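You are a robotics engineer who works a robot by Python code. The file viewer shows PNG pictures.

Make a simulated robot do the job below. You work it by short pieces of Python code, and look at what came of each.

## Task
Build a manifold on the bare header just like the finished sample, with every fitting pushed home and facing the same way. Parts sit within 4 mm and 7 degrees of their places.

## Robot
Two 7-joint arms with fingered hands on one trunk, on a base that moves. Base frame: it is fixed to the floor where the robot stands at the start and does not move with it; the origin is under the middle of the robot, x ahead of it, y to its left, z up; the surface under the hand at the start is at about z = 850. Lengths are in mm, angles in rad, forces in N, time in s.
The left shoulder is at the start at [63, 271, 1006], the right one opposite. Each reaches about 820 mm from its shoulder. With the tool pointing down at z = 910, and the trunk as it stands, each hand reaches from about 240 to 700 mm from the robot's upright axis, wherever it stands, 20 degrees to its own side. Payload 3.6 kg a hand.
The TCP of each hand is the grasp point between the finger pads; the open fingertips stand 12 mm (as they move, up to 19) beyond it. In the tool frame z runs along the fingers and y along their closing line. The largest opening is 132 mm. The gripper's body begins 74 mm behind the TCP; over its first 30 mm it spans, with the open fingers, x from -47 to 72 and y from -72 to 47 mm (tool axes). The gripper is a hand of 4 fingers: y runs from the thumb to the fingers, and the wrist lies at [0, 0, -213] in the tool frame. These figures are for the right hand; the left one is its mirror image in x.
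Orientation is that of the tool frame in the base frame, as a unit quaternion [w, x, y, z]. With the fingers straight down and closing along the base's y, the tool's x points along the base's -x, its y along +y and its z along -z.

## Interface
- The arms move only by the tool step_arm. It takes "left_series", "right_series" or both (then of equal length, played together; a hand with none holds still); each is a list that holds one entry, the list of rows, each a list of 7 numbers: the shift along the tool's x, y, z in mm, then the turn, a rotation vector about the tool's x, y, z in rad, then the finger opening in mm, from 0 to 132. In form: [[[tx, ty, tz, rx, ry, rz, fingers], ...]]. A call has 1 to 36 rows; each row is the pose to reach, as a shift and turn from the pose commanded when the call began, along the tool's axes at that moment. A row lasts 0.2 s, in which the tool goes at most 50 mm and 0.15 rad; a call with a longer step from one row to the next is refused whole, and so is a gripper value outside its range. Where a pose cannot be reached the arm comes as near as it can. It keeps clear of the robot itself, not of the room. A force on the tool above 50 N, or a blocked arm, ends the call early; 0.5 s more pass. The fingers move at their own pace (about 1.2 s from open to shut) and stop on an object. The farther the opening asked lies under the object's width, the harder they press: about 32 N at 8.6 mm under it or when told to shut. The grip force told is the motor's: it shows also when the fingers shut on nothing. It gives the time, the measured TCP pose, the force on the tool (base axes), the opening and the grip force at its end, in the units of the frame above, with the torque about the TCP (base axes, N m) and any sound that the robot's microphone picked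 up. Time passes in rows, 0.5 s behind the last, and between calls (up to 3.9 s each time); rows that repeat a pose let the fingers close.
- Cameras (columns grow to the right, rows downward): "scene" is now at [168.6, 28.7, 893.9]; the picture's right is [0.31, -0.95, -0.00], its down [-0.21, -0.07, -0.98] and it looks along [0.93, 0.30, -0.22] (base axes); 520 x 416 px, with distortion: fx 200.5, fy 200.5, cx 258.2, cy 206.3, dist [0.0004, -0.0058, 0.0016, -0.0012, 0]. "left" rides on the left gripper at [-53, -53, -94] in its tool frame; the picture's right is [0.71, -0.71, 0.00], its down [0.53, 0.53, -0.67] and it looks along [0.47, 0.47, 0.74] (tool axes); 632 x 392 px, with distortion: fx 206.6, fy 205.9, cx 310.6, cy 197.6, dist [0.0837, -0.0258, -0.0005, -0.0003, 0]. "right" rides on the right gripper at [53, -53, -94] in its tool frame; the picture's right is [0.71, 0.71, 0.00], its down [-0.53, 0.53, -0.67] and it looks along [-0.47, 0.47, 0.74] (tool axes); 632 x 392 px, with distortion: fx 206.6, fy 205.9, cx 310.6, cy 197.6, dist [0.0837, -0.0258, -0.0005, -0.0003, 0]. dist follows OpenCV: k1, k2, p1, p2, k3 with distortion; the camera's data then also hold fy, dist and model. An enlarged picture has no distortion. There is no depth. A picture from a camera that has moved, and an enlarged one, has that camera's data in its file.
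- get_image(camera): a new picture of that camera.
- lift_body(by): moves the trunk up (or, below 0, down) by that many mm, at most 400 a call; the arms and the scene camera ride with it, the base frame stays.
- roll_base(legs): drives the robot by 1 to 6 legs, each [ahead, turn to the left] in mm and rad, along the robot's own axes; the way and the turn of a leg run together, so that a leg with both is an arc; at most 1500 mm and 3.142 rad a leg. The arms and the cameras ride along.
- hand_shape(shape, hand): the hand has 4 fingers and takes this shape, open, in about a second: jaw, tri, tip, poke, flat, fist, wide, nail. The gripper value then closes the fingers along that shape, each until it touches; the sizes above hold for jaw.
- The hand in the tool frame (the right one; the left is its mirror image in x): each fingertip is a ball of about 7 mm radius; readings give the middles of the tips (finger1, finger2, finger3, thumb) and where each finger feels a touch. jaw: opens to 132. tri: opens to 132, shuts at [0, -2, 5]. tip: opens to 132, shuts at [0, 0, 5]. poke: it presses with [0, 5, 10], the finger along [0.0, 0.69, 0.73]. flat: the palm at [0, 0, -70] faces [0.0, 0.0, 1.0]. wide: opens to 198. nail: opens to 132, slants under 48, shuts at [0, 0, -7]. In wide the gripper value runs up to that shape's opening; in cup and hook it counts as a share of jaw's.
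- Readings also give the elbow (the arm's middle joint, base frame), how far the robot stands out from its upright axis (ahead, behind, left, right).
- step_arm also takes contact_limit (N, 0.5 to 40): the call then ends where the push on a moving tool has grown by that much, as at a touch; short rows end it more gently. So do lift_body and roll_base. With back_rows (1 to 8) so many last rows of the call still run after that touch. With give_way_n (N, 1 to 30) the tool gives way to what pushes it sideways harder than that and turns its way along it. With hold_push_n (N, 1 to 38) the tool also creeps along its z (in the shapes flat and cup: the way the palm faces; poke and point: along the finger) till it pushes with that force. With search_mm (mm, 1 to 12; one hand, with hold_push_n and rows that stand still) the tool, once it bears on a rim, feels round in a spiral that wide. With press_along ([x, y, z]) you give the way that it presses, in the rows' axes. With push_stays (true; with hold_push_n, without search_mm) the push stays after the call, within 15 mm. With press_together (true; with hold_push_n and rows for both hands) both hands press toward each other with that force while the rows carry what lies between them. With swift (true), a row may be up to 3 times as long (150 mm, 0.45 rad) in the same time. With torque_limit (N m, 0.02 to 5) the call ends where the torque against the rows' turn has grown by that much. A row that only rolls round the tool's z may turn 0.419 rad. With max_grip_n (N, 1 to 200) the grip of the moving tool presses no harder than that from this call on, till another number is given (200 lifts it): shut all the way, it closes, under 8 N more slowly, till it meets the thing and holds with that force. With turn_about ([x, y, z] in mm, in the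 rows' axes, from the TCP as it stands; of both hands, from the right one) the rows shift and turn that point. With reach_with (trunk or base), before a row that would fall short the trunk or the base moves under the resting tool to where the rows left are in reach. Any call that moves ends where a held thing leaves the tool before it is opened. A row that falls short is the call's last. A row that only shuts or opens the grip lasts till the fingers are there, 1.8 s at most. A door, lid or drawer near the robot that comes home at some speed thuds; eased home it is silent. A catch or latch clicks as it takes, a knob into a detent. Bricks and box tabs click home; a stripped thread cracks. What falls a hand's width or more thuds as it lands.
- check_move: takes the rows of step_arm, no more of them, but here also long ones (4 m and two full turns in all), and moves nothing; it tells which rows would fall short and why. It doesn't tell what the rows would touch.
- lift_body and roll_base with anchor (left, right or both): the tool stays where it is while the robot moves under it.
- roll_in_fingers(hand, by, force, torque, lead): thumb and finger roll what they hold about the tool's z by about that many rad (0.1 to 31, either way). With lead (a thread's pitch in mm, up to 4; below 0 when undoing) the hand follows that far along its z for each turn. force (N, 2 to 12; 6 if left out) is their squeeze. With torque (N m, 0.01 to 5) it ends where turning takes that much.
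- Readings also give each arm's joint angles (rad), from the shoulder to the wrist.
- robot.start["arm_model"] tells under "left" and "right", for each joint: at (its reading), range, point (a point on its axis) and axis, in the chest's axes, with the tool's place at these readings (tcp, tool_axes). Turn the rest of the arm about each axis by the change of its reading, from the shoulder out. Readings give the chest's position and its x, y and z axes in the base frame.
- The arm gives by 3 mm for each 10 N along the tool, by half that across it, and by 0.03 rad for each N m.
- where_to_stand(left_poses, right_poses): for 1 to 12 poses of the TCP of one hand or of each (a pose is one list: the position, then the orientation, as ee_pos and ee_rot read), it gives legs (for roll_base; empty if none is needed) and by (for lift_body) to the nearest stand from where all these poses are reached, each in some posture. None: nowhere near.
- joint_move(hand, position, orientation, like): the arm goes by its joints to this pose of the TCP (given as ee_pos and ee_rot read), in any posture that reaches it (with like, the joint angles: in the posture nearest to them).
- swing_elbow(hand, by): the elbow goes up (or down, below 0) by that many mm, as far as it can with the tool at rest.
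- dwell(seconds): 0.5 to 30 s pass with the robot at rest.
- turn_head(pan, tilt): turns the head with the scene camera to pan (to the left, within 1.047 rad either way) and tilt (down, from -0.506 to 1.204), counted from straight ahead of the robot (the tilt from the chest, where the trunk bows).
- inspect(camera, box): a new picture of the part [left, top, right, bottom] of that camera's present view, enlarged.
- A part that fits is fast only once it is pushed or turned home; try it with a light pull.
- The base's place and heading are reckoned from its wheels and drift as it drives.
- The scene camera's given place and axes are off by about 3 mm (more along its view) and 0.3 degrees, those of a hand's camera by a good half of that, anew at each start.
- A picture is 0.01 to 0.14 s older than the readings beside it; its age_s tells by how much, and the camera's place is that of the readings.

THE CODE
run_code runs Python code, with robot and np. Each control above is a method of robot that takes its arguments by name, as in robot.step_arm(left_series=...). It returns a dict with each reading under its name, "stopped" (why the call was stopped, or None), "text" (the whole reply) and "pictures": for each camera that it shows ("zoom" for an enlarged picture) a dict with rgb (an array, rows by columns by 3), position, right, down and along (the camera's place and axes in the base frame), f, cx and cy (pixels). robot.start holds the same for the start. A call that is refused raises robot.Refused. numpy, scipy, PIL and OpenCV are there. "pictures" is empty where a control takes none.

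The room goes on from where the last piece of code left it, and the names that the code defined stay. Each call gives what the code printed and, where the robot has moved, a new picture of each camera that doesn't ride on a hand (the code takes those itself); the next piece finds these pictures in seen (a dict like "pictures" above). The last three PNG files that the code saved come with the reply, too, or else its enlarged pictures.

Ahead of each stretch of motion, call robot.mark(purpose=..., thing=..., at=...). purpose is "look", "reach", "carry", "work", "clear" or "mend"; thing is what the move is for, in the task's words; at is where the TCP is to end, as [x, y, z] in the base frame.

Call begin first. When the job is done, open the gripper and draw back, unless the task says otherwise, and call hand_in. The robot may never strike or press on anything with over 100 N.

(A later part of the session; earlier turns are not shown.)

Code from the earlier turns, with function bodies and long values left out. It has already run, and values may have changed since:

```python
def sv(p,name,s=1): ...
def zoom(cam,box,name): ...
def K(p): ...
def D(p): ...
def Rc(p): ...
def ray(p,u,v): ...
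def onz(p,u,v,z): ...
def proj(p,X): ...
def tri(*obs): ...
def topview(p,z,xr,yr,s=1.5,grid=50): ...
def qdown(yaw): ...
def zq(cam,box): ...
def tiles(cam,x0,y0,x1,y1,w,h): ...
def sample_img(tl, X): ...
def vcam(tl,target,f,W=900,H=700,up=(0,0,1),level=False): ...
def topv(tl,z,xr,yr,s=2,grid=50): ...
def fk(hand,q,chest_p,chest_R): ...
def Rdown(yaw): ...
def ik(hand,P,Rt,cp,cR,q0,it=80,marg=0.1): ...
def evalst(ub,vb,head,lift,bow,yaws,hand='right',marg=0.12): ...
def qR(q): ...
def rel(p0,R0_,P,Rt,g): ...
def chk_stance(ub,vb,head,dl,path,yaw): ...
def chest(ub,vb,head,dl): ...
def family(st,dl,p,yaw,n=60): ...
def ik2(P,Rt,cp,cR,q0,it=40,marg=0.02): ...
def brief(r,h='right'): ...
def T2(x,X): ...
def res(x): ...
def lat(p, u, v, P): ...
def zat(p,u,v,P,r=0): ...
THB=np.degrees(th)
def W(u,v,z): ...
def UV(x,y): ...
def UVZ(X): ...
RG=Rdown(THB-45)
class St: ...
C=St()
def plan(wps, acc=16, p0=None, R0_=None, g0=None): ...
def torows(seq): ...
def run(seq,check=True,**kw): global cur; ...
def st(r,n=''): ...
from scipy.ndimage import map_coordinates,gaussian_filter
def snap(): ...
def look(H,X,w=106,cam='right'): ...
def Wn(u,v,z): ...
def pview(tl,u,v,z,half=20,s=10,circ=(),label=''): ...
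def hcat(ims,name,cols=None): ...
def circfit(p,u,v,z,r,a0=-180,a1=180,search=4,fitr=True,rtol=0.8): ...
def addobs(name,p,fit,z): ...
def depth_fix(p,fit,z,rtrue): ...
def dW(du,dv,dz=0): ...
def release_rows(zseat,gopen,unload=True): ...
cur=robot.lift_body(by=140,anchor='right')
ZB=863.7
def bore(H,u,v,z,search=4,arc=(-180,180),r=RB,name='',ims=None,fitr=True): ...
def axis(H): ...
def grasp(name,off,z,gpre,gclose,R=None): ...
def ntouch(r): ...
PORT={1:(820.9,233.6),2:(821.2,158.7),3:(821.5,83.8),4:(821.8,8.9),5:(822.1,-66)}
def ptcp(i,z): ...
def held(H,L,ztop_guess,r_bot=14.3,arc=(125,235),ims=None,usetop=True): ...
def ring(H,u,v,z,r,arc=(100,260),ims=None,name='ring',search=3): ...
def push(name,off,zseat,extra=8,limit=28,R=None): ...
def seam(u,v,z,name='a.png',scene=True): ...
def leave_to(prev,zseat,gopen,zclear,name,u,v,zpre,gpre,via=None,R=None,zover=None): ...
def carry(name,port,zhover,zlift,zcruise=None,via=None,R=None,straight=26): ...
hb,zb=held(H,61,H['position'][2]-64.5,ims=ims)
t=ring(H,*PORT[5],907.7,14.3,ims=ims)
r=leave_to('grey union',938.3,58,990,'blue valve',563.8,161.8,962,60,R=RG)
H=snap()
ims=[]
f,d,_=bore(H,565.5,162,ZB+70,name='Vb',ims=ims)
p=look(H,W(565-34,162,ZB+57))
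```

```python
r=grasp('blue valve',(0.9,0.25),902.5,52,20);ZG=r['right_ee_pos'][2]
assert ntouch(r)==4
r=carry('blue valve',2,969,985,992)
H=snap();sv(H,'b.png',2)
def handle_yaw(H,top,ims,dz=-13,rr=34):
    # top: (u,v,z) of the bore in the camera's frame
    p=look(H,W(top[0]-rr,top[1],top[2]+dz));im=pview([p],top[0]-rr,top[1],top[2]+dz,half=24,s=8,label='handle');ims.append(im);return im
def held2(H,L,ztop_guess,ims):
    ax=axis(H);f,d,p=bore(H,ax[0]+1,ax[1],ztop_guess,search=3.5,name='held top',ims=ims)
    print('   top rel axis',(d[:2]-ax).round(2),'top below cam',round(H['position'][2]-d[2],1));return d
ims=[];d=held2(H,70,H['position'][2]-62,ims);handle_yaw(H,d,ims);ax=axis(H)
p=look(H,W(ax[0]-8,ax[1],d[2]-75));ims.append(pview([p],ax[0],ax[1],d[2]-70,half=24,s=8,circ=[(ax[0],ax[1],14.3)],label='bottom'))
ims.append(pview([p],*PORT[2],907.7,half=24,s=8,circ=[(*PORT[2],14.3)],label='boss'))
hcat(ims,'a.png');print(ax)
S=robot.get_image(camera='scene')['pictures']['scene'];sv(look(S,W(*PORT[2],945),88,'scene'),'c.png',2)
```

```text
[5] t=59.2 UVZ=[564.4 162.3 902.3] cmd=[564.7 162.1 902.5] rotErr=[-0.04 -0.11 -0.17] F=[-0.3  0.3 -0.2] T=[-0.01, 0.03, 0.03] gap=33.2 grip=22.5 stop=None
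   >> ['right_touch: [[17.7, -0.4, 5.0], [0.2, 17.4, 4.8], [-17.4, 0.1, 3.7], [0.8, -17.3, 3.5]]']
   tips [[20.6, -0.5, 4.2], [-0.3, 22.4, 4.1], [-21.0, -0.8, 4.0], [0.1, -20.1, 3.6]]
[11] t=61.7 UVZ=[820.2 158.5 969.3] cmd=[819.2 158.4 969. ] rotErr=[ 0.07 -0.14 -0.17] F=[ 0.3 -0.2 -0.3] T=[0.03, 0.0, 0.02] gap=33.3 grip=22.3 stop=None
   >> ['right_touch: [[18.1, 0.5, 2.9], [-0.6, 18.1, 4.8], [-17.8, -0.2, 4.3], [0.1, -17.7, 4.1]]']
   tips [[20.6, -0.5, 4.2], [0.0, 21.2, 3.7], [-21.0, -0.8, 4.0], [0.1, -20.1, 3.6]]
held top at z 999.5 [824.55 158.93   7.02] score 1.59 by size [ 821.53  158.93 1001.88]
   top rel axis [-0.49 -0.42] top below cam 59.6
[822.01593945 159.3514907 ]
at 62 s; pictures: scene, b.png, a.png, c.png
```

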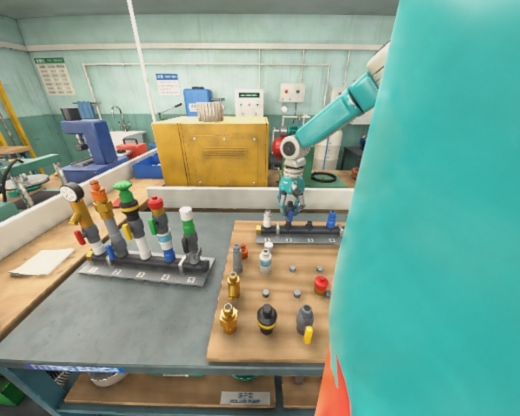

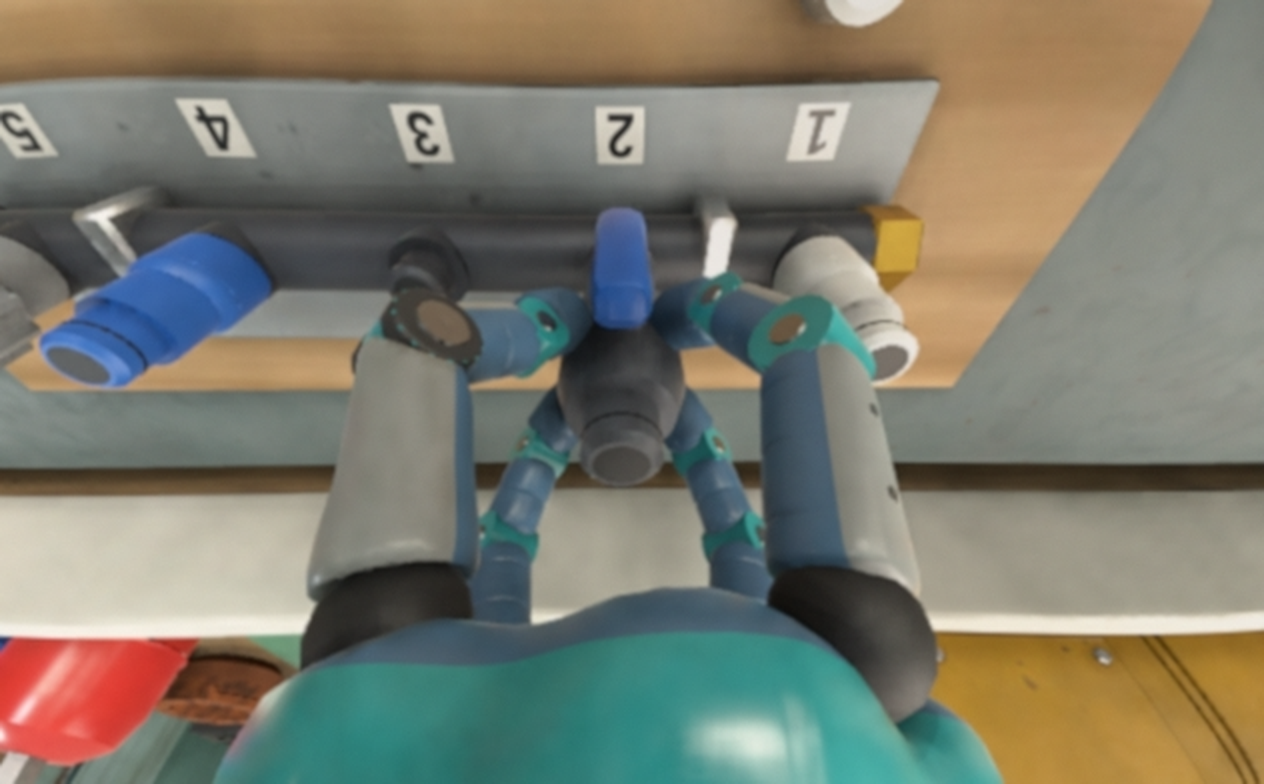

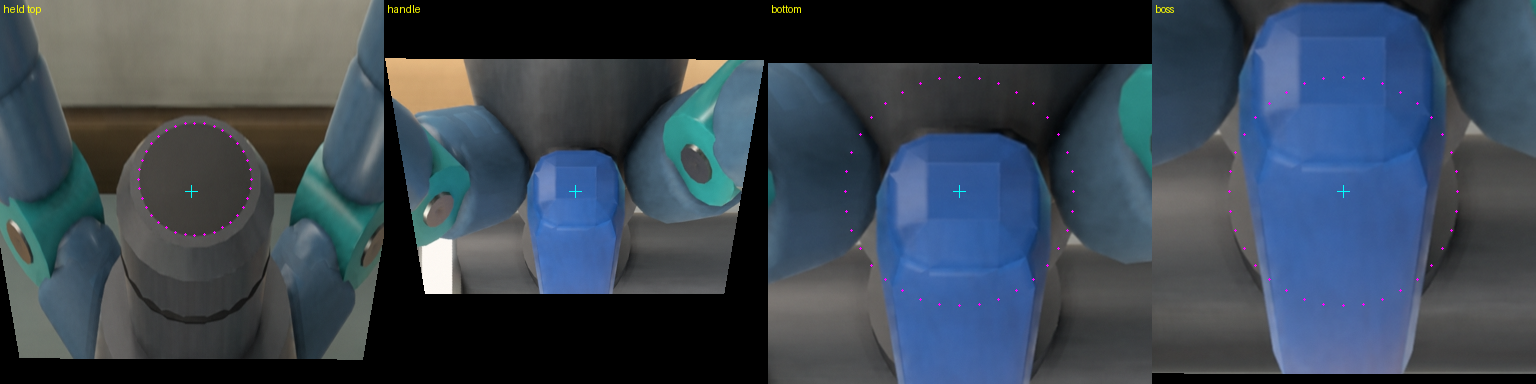

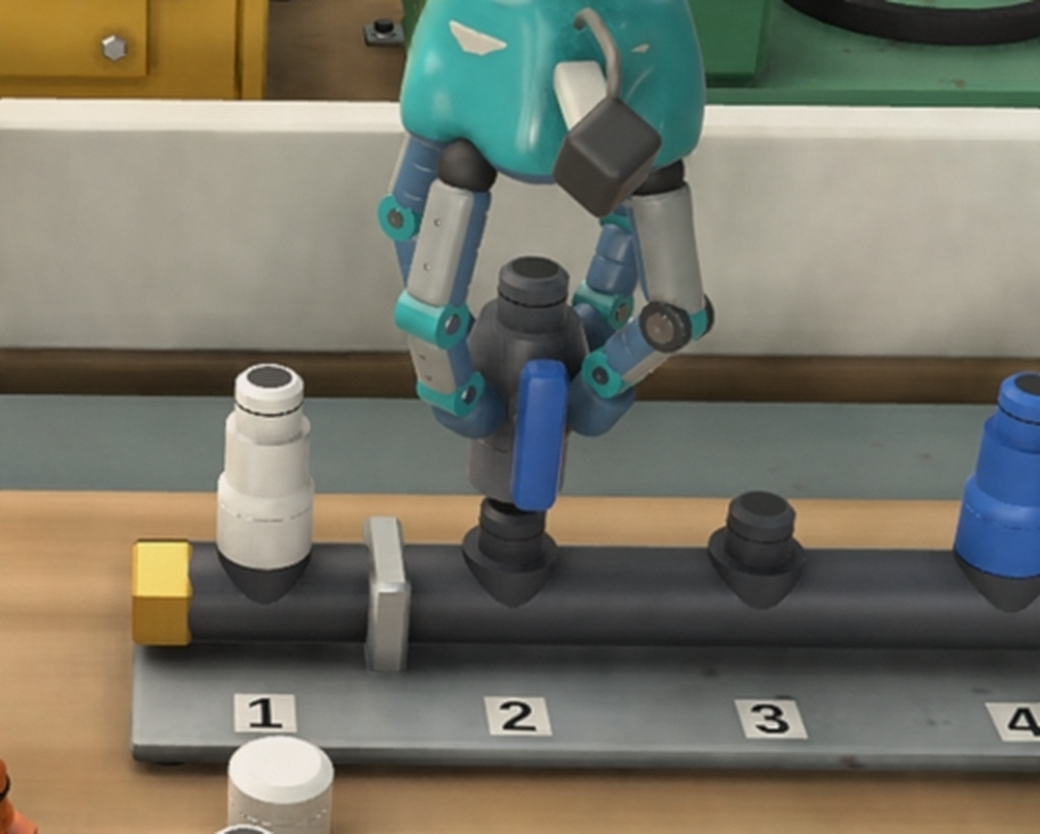

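```python
ims=[]
a=ring(H,820,234,907.7,14.3,arc=(150,290),ims=ims,name='p1 seam');b=ring(H,821,84,907.7,14.3,arc=(120,250),ims=ims,name='p3 boss');c=ring(H,821,9,907.7,14.3,arc=(70,200),ims=ims,name='p4 seam')
hcat(ims,'b.png')
t=(a+b)/2;off=t-(d[:2]+[0.1,0.1]);print('offset',off);assert np.abs(off).max()<2.5
r=push('blue valve',off,945)
S=robot.get_image(camera='scene')['pictures']['scene'];sv(look(S,W(*PORT[2],945),88,'scene'),'c.png',2)
```

```text
p1 seam 907.7 [820.84 233.42  14.3 ] 2.84
p3 boss 907.7 [820.8   84.29  14.3 ] 1.2
p4 seam 907.7 [821.19   9.32  14.3 ] 2.31
offset [-0.81  -0.175]
[7] t=63.5 UVZ=[819.  157.3 948.3] cmd=[818.4 158.2 937. ] rotErr=[ 0.11 -0.4  -0.2 ] F=[-1.6 -1.6 15.1] T=[-0.01, 0.09, 0.01] gap=34.4 grip=32.6 stop=None
   >> ['right_touch: [[17.6, -0.7, 3.6], [-0.4, 17.8, 3.5], [-18.6, 0.6, 2.7], [0.0, -17.4, 3.8]]']
at 63 s; pictures: scene, b.png, c.png
```

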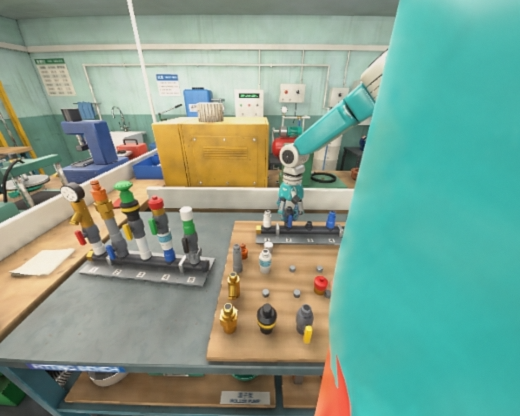

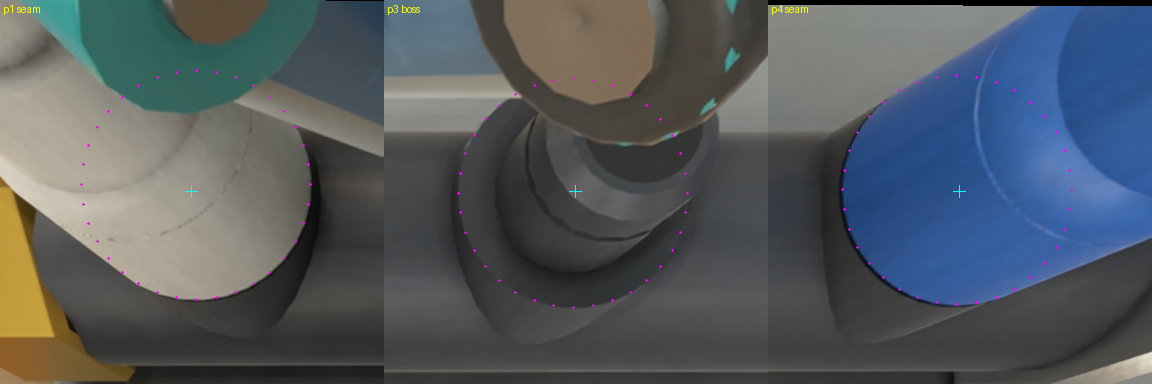

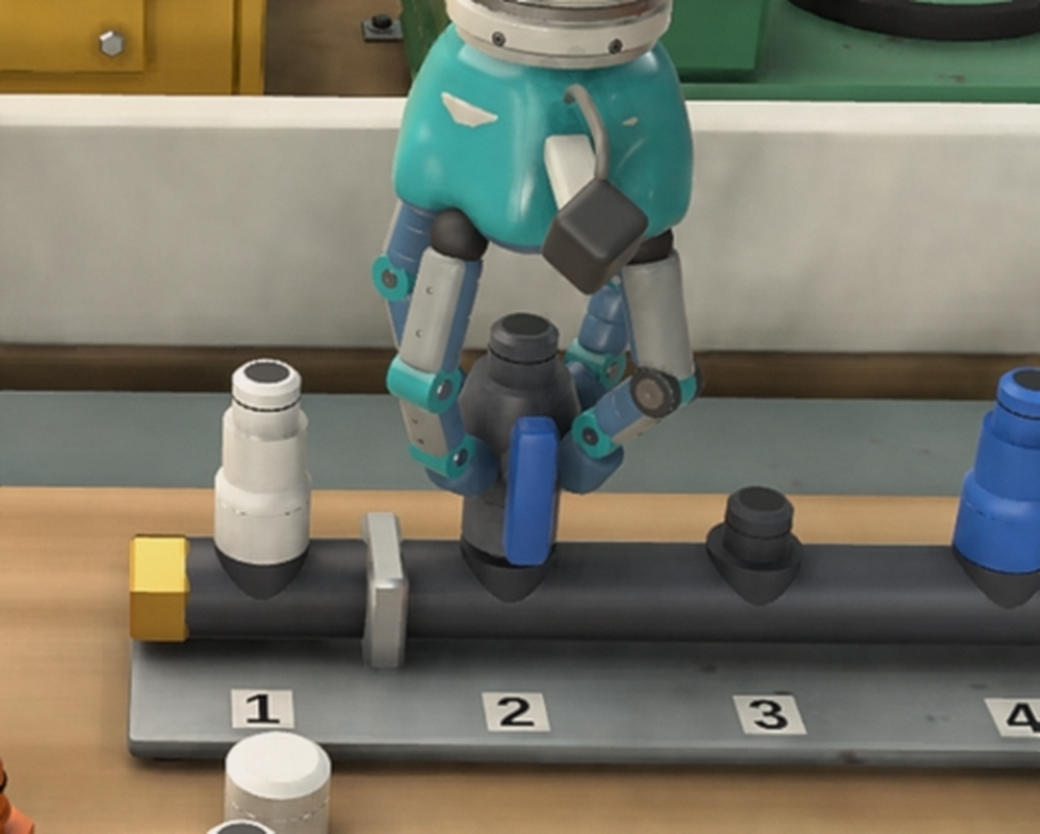

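```python
robot.mark(purpose='work',thing='push blue valve home',at=[round(C.p[0]),round(C.p[1]),945])
P0=C.p.copy()
r=run([(P0+[0,0,-z],C.R,C.g) for z in (2,4,5)],check=False,contact_limit=18);print(r['right_fingertips'],r['chest position'])
S=robot.get_image(camera='scene')['pictures']['scene'];sv(look(S,W(*PORT[2],945),88,'scene'),'c.png',2)
```

```text
[3] t=64.2 UVZ=[819.7 157.7 943.7] cmd=[818.4 158.2 932. ] rotErr=[ 0.11 -0.4  -0.2 ] F=[-2.7 -2.2 16.8] T=[-0.01, 0.07, 0.0] gap=34.4 grip=31.7 stop=None
   >> ['right_touch: [[18.3, -0.6, 4.3], [0.3, 18.1, 4.5], [-17.8, -0.2, 3.1], [0.1, -17.0, 4.5]]', 'heard: snap']
[[20.6, -0.5, 4.2], [0.0, 21.2, 3.7], [-21.3, 0.3, 3.4], [0.5, -20.3, 3.9]] [55.5, 206.7, 1399.9]
at 64 s; pictures: scene, c.png
```

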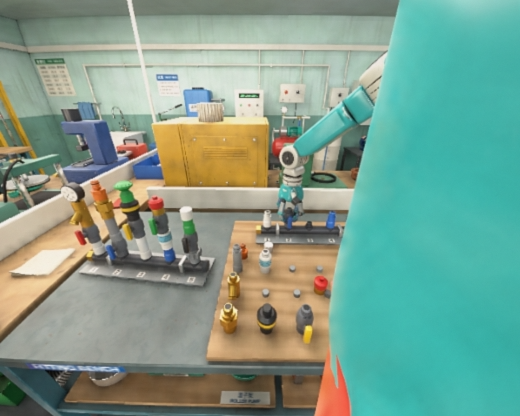

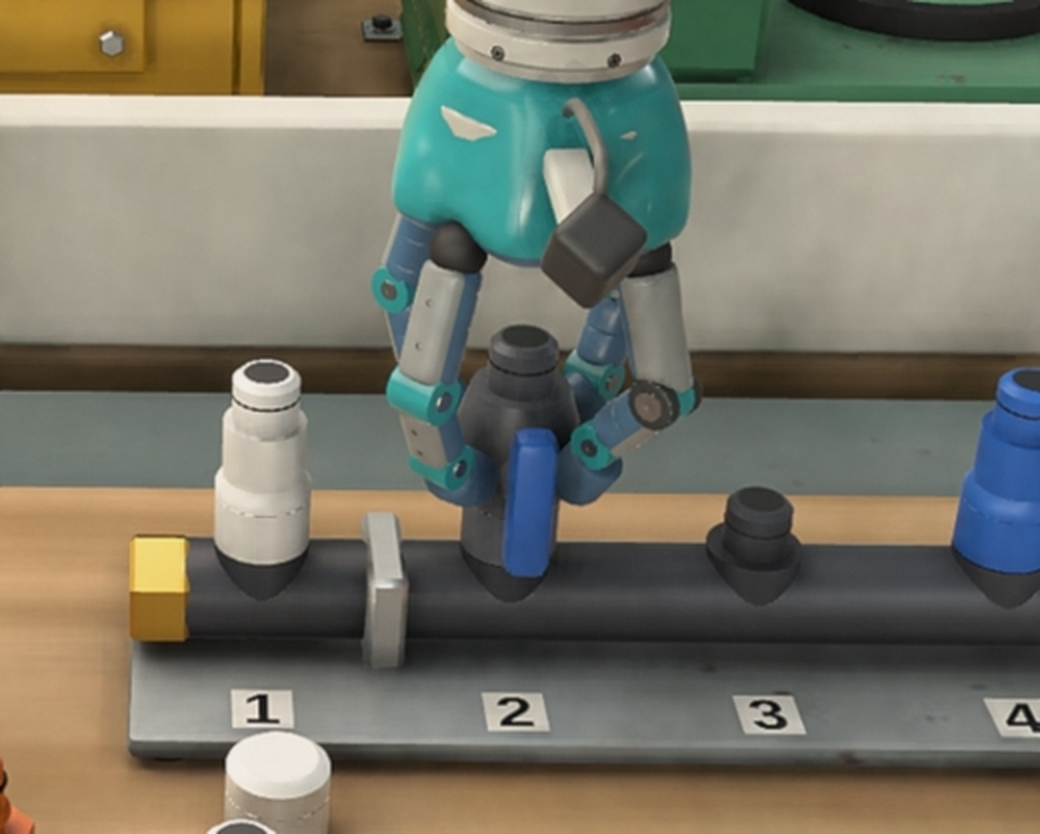

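```python
r=leave_to('blue valve',944.2,54,998,'long white nipple',564.5,2.3,982,54,R=RG,zover=1005)
H=snap();sv(H,'b.png',2);ims=[]
f,d,_=bore(H,566,2.5,ZB+89,name='Wl',ims=ims);print('offset',f[:2]-axis(H),cur['right_joint angles'])
hcat(ims,'a.png')
```

```text
[14] t=68.7 UVZ=[566.6   1.7 981.9] cmd=[564.5   2.3 982. ] rotErr=[ 0.    0.   -0.06] F=[-0.4 -0.7 -0.2] T=[0.01, -0.01, 0.0] gap=55.7 grip=0.1 stop=None
Wl at z 952.7 [565.41   2.29   6.66] score 3.22 by size [566.41   2.29 951.06]
offset [-1.92562235 -0.08589998] [0.051, 1.883, -1.438, 2.265, 0.442, -0.415, 1.487]
at 69 s; pictures: scene, b.png, a.png
```

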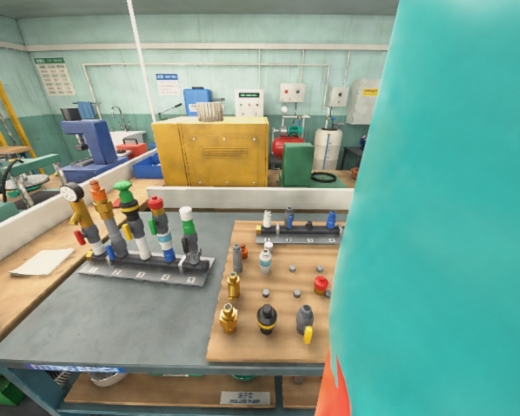

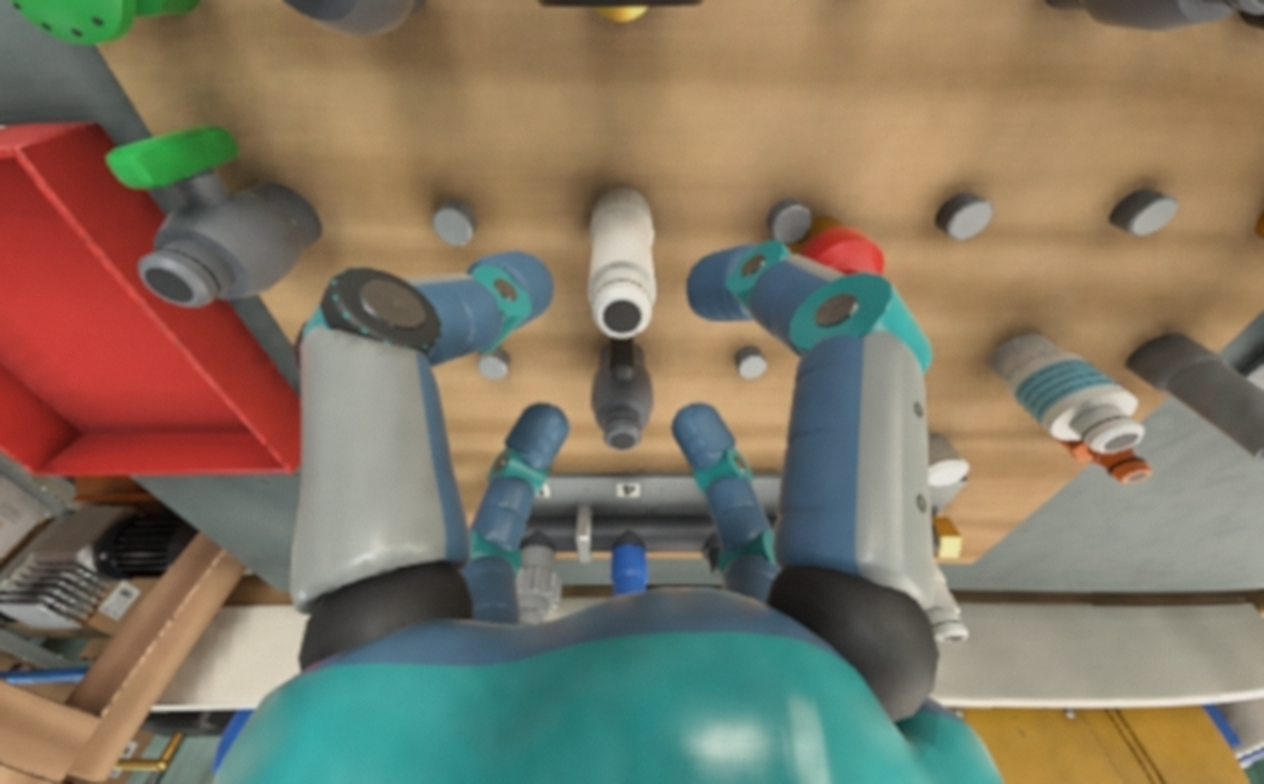

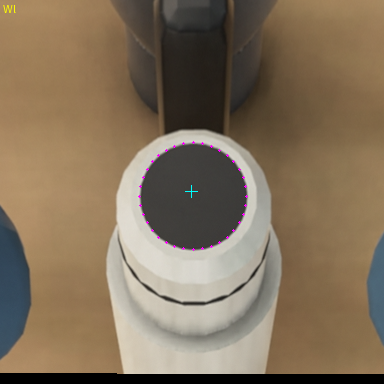

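```python
r=grasp('long white nipple',(-1.6,-0.1),893,44,10);ZG=r['right_ee_pos'][2]
assert ntouch(r)==4
PORT={1:(820.2,233.8),2:(820.4,158.8),3:(820.7,83.9),4:(821.0,8.9),5:(821.2,-66.1)}
r=carry('long white nipple',3,958,995,990)
H=snap();sv(H,'b.png',2)
ims=[];hb,zb=held(H,89,H['position'][2]-33,ims=ims);t=ring(H,*PORT[3],907.7,14.3,ims=ims)
print('offset',t-hb,'gap',zb-922.7);hcat(ims,'a.png')
```

```text
[6] t=71.2 UVZ=[563.4   1.8 892.5] cmd=[562.9   2.2 893. ] rotErr=[ 0.    0.   -0.06] F=[-0.8 -1.1 -0.2] T=[-0.03, 0.05, 0.01] gap=23.1 grip=10.3 stop=None
   >> ['right_touch: [[11.8, 0.0, 6.3], [0.3, 13.0, 6.0], [-12.8, 0.5, 5.2], [-0.2, -12.3, 6.2]]']
   tips [[16.1, 0.2, 5.1], [0.1, 17.0, 4.7], [-16.5, -0.2, 4.5], [0.2, -17.2, 5.1]]
[12] t=74.2 UVZ=[820.1  83.3 959.3] cmd=[818.7  83.6 958. ] rotErr=[ 0.14  0.07 -0.06] F=[0.4 0.  0.4] T=[0.01, 0.01, -0.03] gap=23.9 grip=31.8 stop=None
   >> ['right_touch: [[12.8, 0.3, 6.4], [0.0, 12.1, 5.7], [-14.5, -0.2, 6.7], [-0.2, -12.2, 4.4]]']
   tips [[16.2, 0.7, 4.1], [0.2, 15.6, 4.1], [-16.2, 0.3, 4.0], [0.3, -15.2, 3.0]]
held top at z 1018.2 [819.56  80.83   6.68] score 1.1 by size [ 820.33   80.8  1017.85]
   top rel axis [-1.4  -3.22] top below cam 33.4
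held bottom z 928.8 [822.36  82.64  14.3 ] 3.05 rel axis [ 0.63 -1.38]
ring 907.7 [820.86  82.68  14.3 ] 1.36
offset [-1.5   0.04] gap 6.149999999999977
at 74 s; pictures: scene, b.png, a.png
```

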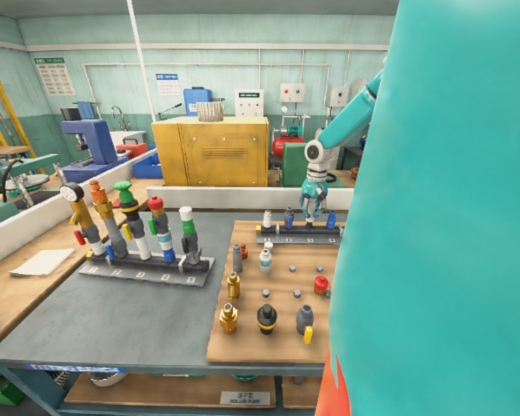

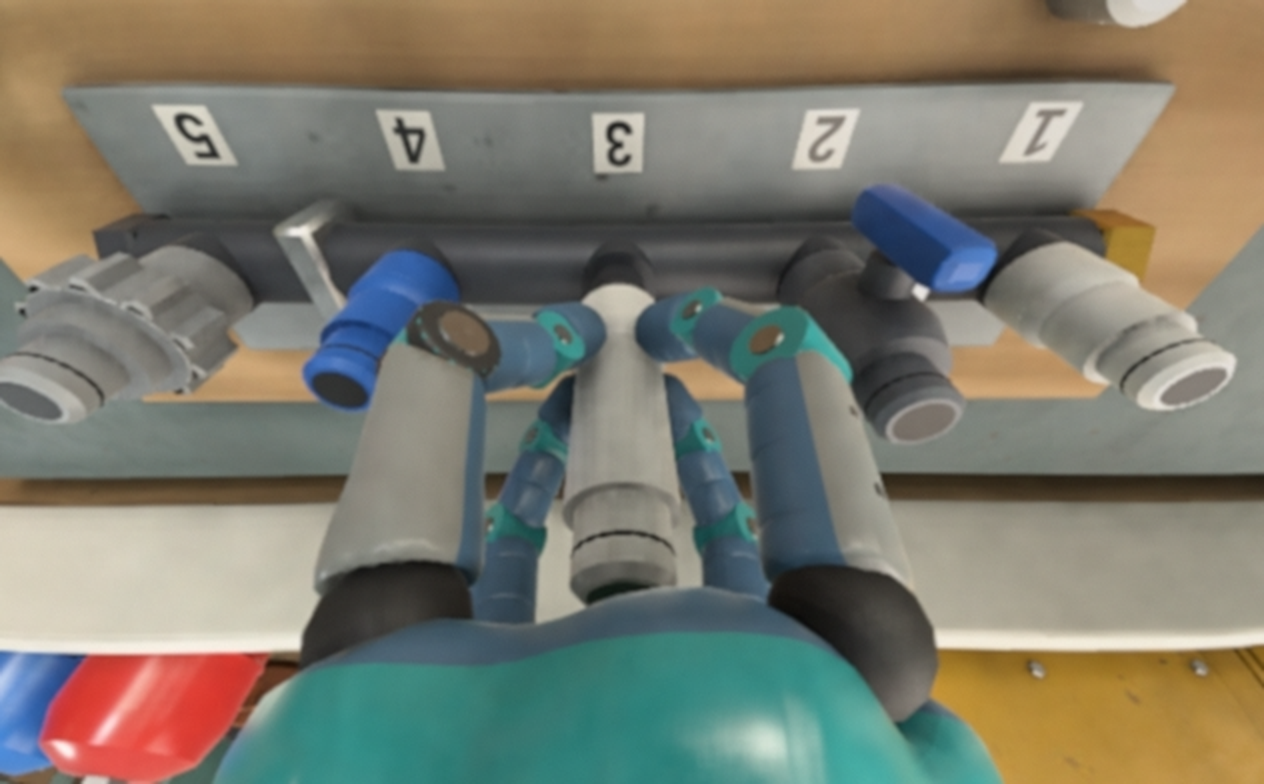

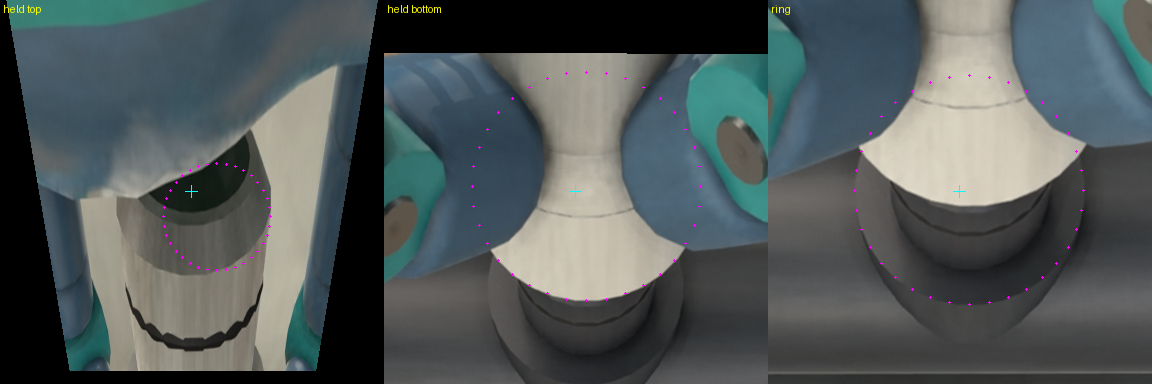

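```python
ims=[]
for i,z in [(1,964.7),(2,977.7),(4,964.7),(5,968.7)]:
    f,d,_=bore(H,*PORT[i],z,name='stack%d'%i,ims=ims)
    if i==2: handle_yaw(H,(f[0],f[1],z),ims)
hcat(ims,'b.png',3)
r=push('long white nipple',(-1.2,0),935.5,extra=12)
H=seam(*PORT[3],907.7)
```

```text
stack1 at z 964.7 [821.41 232.51   6.7 ] score 2.52 by size [821.97 233.62 964.05]
stack2 at z 977.7 [821.43 157.74   6.7 ] score 1.82 by size [821.99 158.29 977.15]
stack4 at z 964.7 [821.84   7.6    6.72] score 2.44 by size [822.18   7.26 964.31]
stack5 at z 968.7 [822.07 -67.75   6.76] score 2.16 by size [821.96 -67.53 968.82]
[7] t=76.0 UVZ=[820.   83.3 934.9] cmd=[817.5  83.6 923.5] rotErr=[ 0.29 -0.58 -0.17] F=[-3.1 -1.8 26.8] T=[0.09, -0.02, 0.0] gap=24.4 grip=31.9 stop=None
   >> ['right_touch: [[13.0, 0.0, 8.1], [0.4, 12.9, 7.5], [-13.9, 0.1, 6.6], [1.4, -12.2, 4.5]]', 'heard: snap']
at 76 s; pictures: scene, b.png, a.png
```

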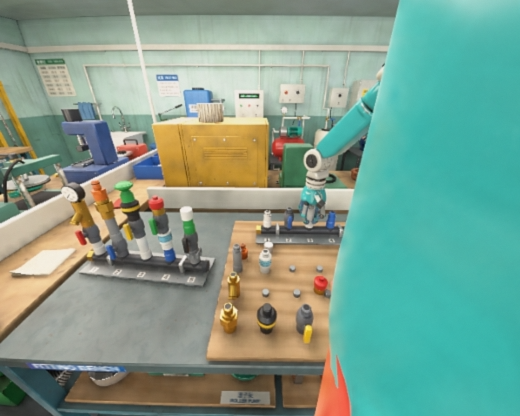

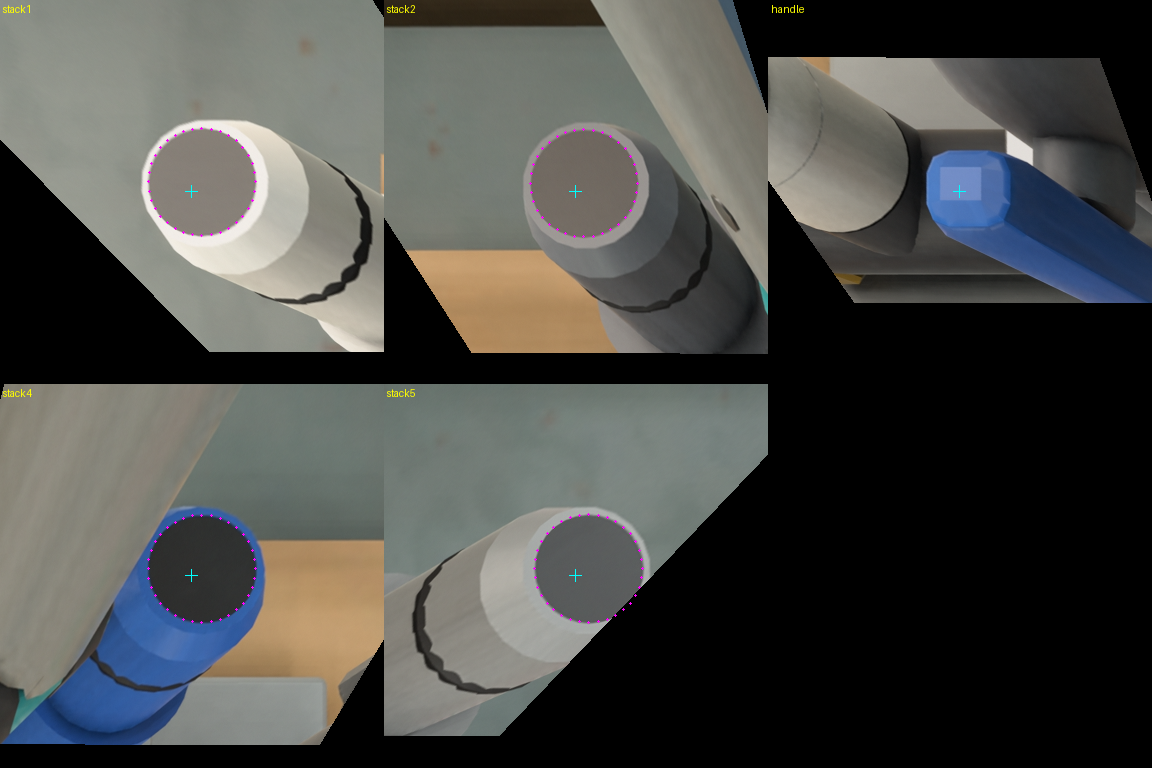

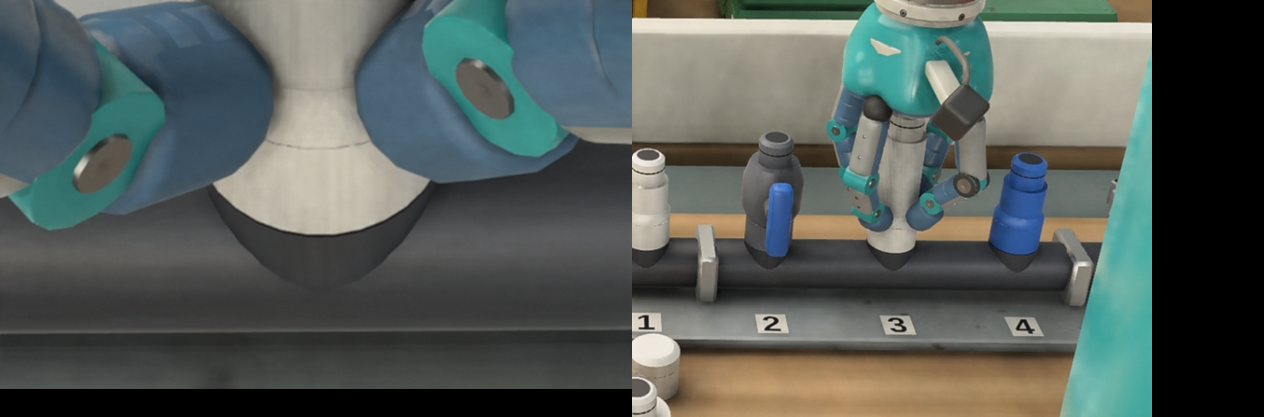

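```python
PORT={1:(820.4,233.4),2:(820.6,158.4),3:(820.9,83.4),4:(821.1,8.4),5:(821.3,-66.6)};TOFF=np.array([-2.4,-0.2])
r=leave_to('long white nipple',935.3,48,1018,'filter',649,242.5,962,60,zover=1000)
H=snap();sv(H,'b.png',2);ims=[]
f,d,_=bore(H,651,242.5,ZB+70,name='filt',ims=ims);print('offset',f[:2]-axis(H),cur['right_joint angles'])
hcat(ims,'a.png')
```

```text
[14] t=79.9 UVZ=[649.6 241.9 961.4] cmd=[649.  242.5 962. ] rotErr=[-0.04 -0.11 -0.2 ] F=[-0.9 -0.1  0.6] T=[0.02, 0.01, 0.03] gap=59.6 grip=0.1 stop=None
filt at z 933.7 [650.36 243.48   6.69] score 2.99 by size [651.03 243.48 932.62]
offset [-1.35695999 -0.81169082] [0.646, 1.421, -1.358, 1.841, 1.248, -0.887, 0.949]
at 80 s; pictures: scene, b.png, a.png
```

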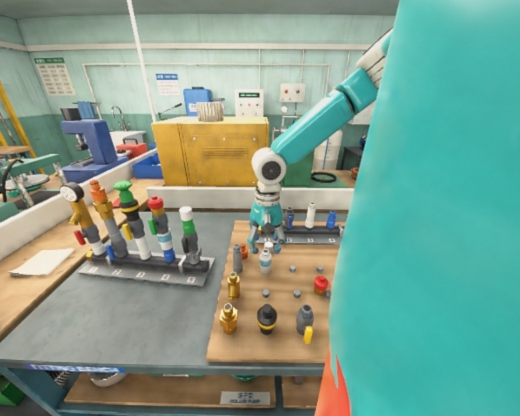

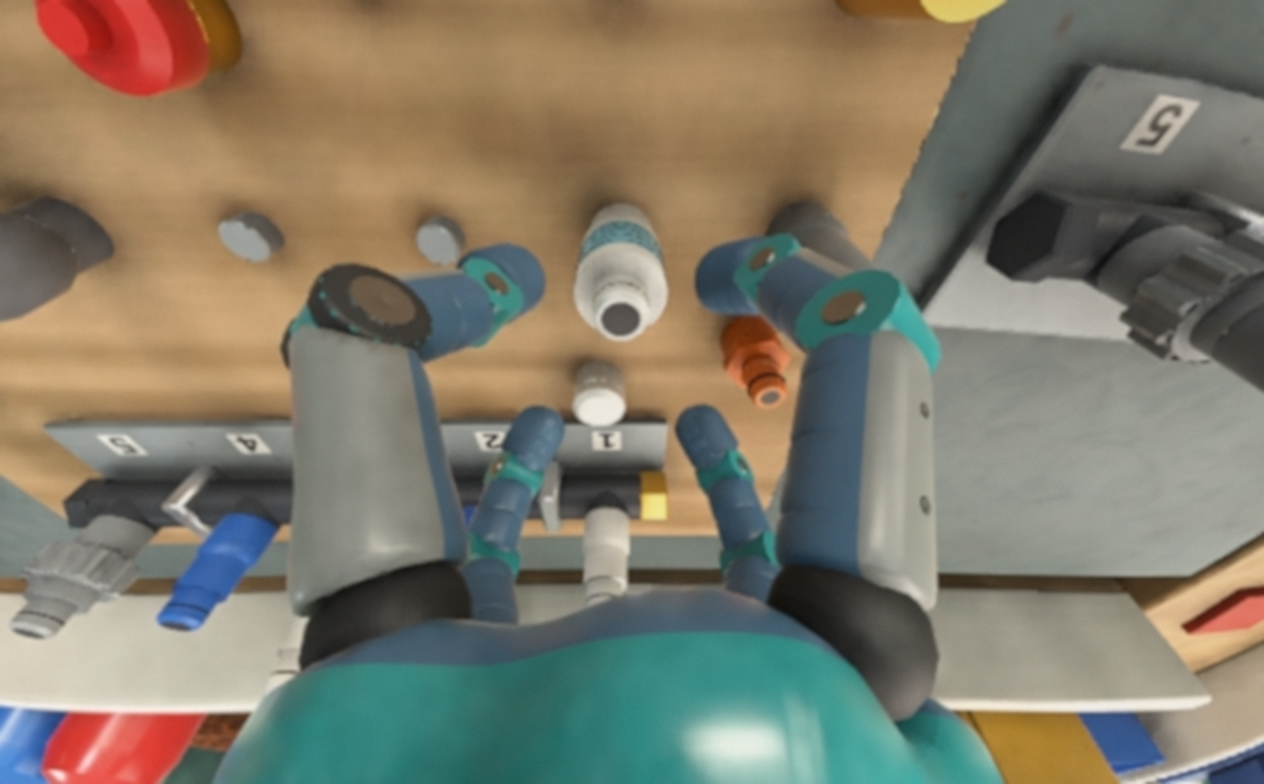

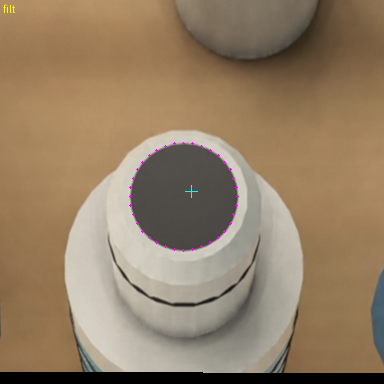

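```python
r=grasp('filter',(-1.1,-0.8),902,50,18);ZG=r['right_ee_pos'][2]
assert ntouch(r)==4
r=carry('filter',4,1010,1000,1036)
H=snap();sv(H,'b.png',2)
ims=[];hb,zb=held(H,70,H['position'][2]-60,ims=ims)
def oring(H,i,ztop,ims,arc=(125,235)):
    # the dark ring round the spigot below
    u,v=PORT[i];z=ztop-ORZ;p=look(H,W(u-8,v,z));img=gaussian_filter(np.sqrt(np.asarray(p['rgb'],float).mean(2)),0.8);a=np.radians(np.linspace(*arc,50))
    def val(x,r): 
        uv=proj(p,Wn(x[0]+r*np.cos(a),x[1]+r*np.sin(a),z));return map_coordinates(img,[uv[:,1],uv[:,0]],order=1,mode='nearest')
    def sc(x): return -np.mean(np.sqrt(np.clip(np.minimum(val(x,ORR-0.7),val(x,ORR+0.7))-val(x,ORR),0,None)))
    g=np.arange(-3,3.01,0.15);b=min((sc([u+i_,v+j]),u+i_,v+j) for i_ in g for j in g)
    print('o-ring',np.round(b,2));ims.append(pview([p],u,v,z,half=24,s=8,circ=[(b[1],b[2],ORR)],label='o-ring'));return np.array(b[1:])
ORZ=6.0;ORR=9.9
t=oring(H,4,964.7,ims);t2=ring(H,*PORT[4],949.7,12.4,ims=ims,arc=(110,250))
f,d,_=bore(H,*PORT[3],996.7,name='stack3',ims=ims);f,d,_=bore(H,*PORT[5],968.7,name='stack5',ims=ims)
print('offset',t-hb,t2-hb,'gap',zb-964.7);hcat(ims,'a.png',3)
```

```text
[5] t=82.2 UVZ=[648.2 241.9 901.6] cmd=[647.9 241.7 902. ] rotErr=[-0.04 -0.11 -0.2 ] F=[0.1 0.2 0.1] T=[0.03, -0.02, 0.01] gap=31.6 grip=32.6 stop=None
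   >> ['right_touch: [[15.6, 0.3, 4.4], [-0.5, 18.0, 3.6], [-16.6, 0.5, 4.2], [-0.4, -15.5, 3.9]]']
   tips [[20.1, -0.3, 3.3], [0.1, 20.0, 3.8], [-20.6, 0.0, 4.3], [0.4, -18.7, 4.6]]
[12] t=85.0 UVZ=[ 819.5    8.3 1008.7] cmd=[ 818.7    8.2 1010. ] rotErr=[-0.04 -0.11 -0.2 ] F=[-0.6  0.7 -0.6] T=[0.01, 0.0, -0.03] gap=31.6 grip=31.7 stop=None
   >> ['right_touch: [[15.9, -0.6, 4.0], [-0.1, 17.3, 3.7], [-16.8, 0.8, 3.8], [1.0, -15.9, 4.1]]']
   tips [[20.1, -0.3, 3.3], [0.1, 20.0, 3.8], [-20.6, 0.0, 4.3], [0.4, -18.7, 4.6]]
held top at z 1042.2 [823.54   8.45   6.92] score 2.89 by size [ 821.6     8.45 1043.67]
   top rel axis [ 1.02 -0.46] top below cam 58.5
held bottom z 973.7 [820.77   8.23  14.3 ] 2.56 rel axis [ 0.19 -0.68]
o-ring [ -1.49 819.9    8.1 ]
ring 949.7 [819.93   8.07  12.4 ] 1.48
stack3 at z 996.7 [820.13  83.03   6.69] score 1.92 by size [820.81  83.7  995.75]
stack5 at z 968.7 [820.84 -66.96   6.84] score 1.49 by size [819.84 -65.97 970.46]
offset [-0.87 -0.13] [-0.84 -0.16] gap 8.970000000000027
at 85 s; pictures: scene, b.png, a.png
```

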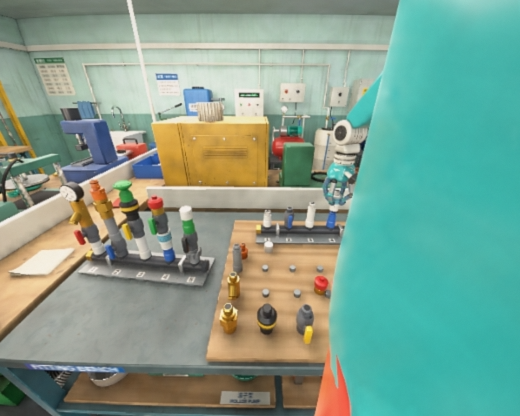

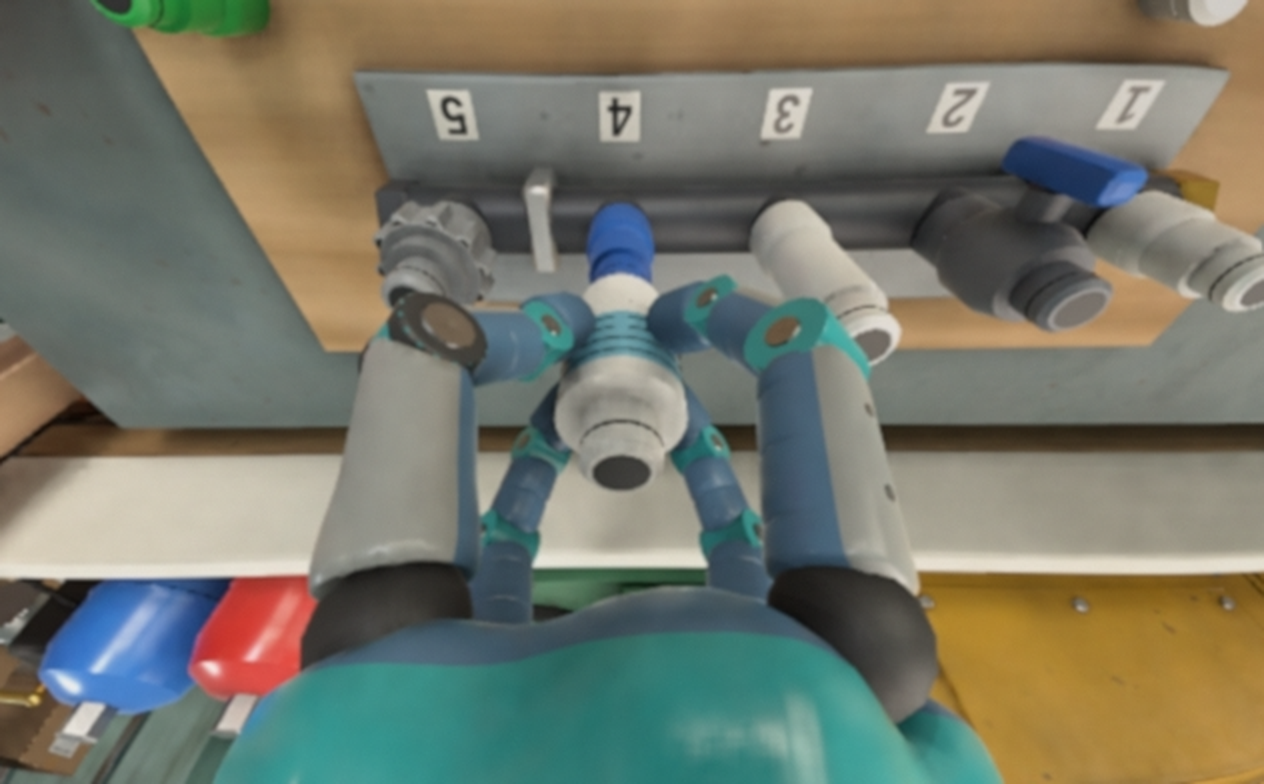

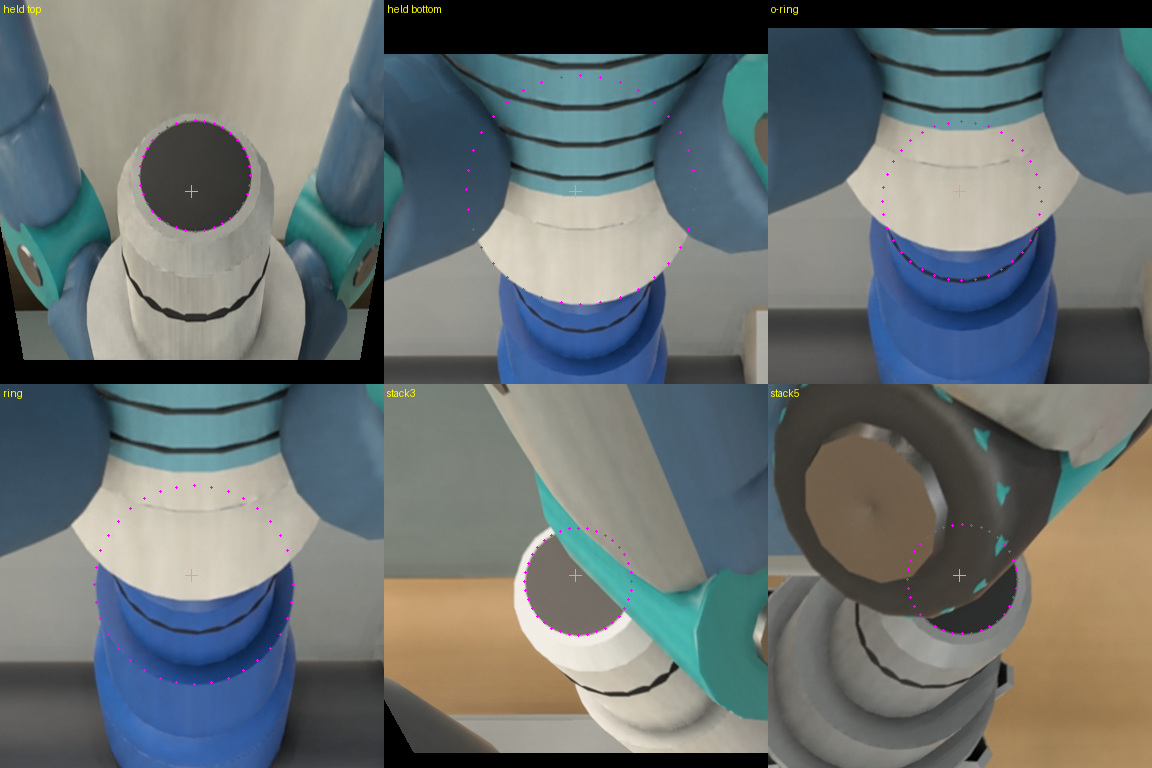

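```python
def snapped(r): return 'snap' in r['text']
r=push('filter',(-0.6,-0.1),985,extra=11)
H=seam(*PORT[4],949.7,'c.png');assert snapped(r)
r=leave_to('filter',r['right_ee_pos'][2]+0.5,52,1040,'black valve',649,2.5,962,60,zover=1010)
H=snap();sv(H,'b.png',1.5);ims=[]
f,d,_=bore(H,651,2.5,ZB+70,name='Vk',ims=ims);print('offset',f[:2]-axis(H),cur['right_joint angles']);handle_yaw(H,(f[0],f[1],ZB+70),ims)
hcat(ims,'a.png')
```

```text
[7] t=86.9 UVZ=[819.6   7.3 984.4] cmd=[818.1   8.1 974. ] rotErr=[ 0.07 -0.51 -0.06] F=[-4.  -0.2 20.5] T=[-0.01, 0.08, 0.02] gap=32.2 grip=32.1 stop=None
   >> ['right_touch: [[17.0, 0.3, 3.6], [-0.1, 16.7, 4.1], [-16.3, -0.7, 2.9], [0.2, -15.4, 3.8]]', 'heard: snap']
[12] t=90.6 UVZ=[649.6   2.  961.7] cmd=[649.    2.5 962. ] rotErr=[-0.07 -0.22 -0.06] F=[ 0.7 -1.3  0.3] T=[-0.02, 0.0, 0.0] gap=59.5 grip=0.1 stop=None
Vk at z 933.7 [650.73   3.46   6.73] score 2.09 by size [650.95   3.46 933.34]
offset [-0.39943501  0.1637963 ] [0.119, 1.827, -1.398, 1.958, 1.168, -0.302, 0.768]
at 91 s; pictures: scene, c.png, b.png, a.png
```

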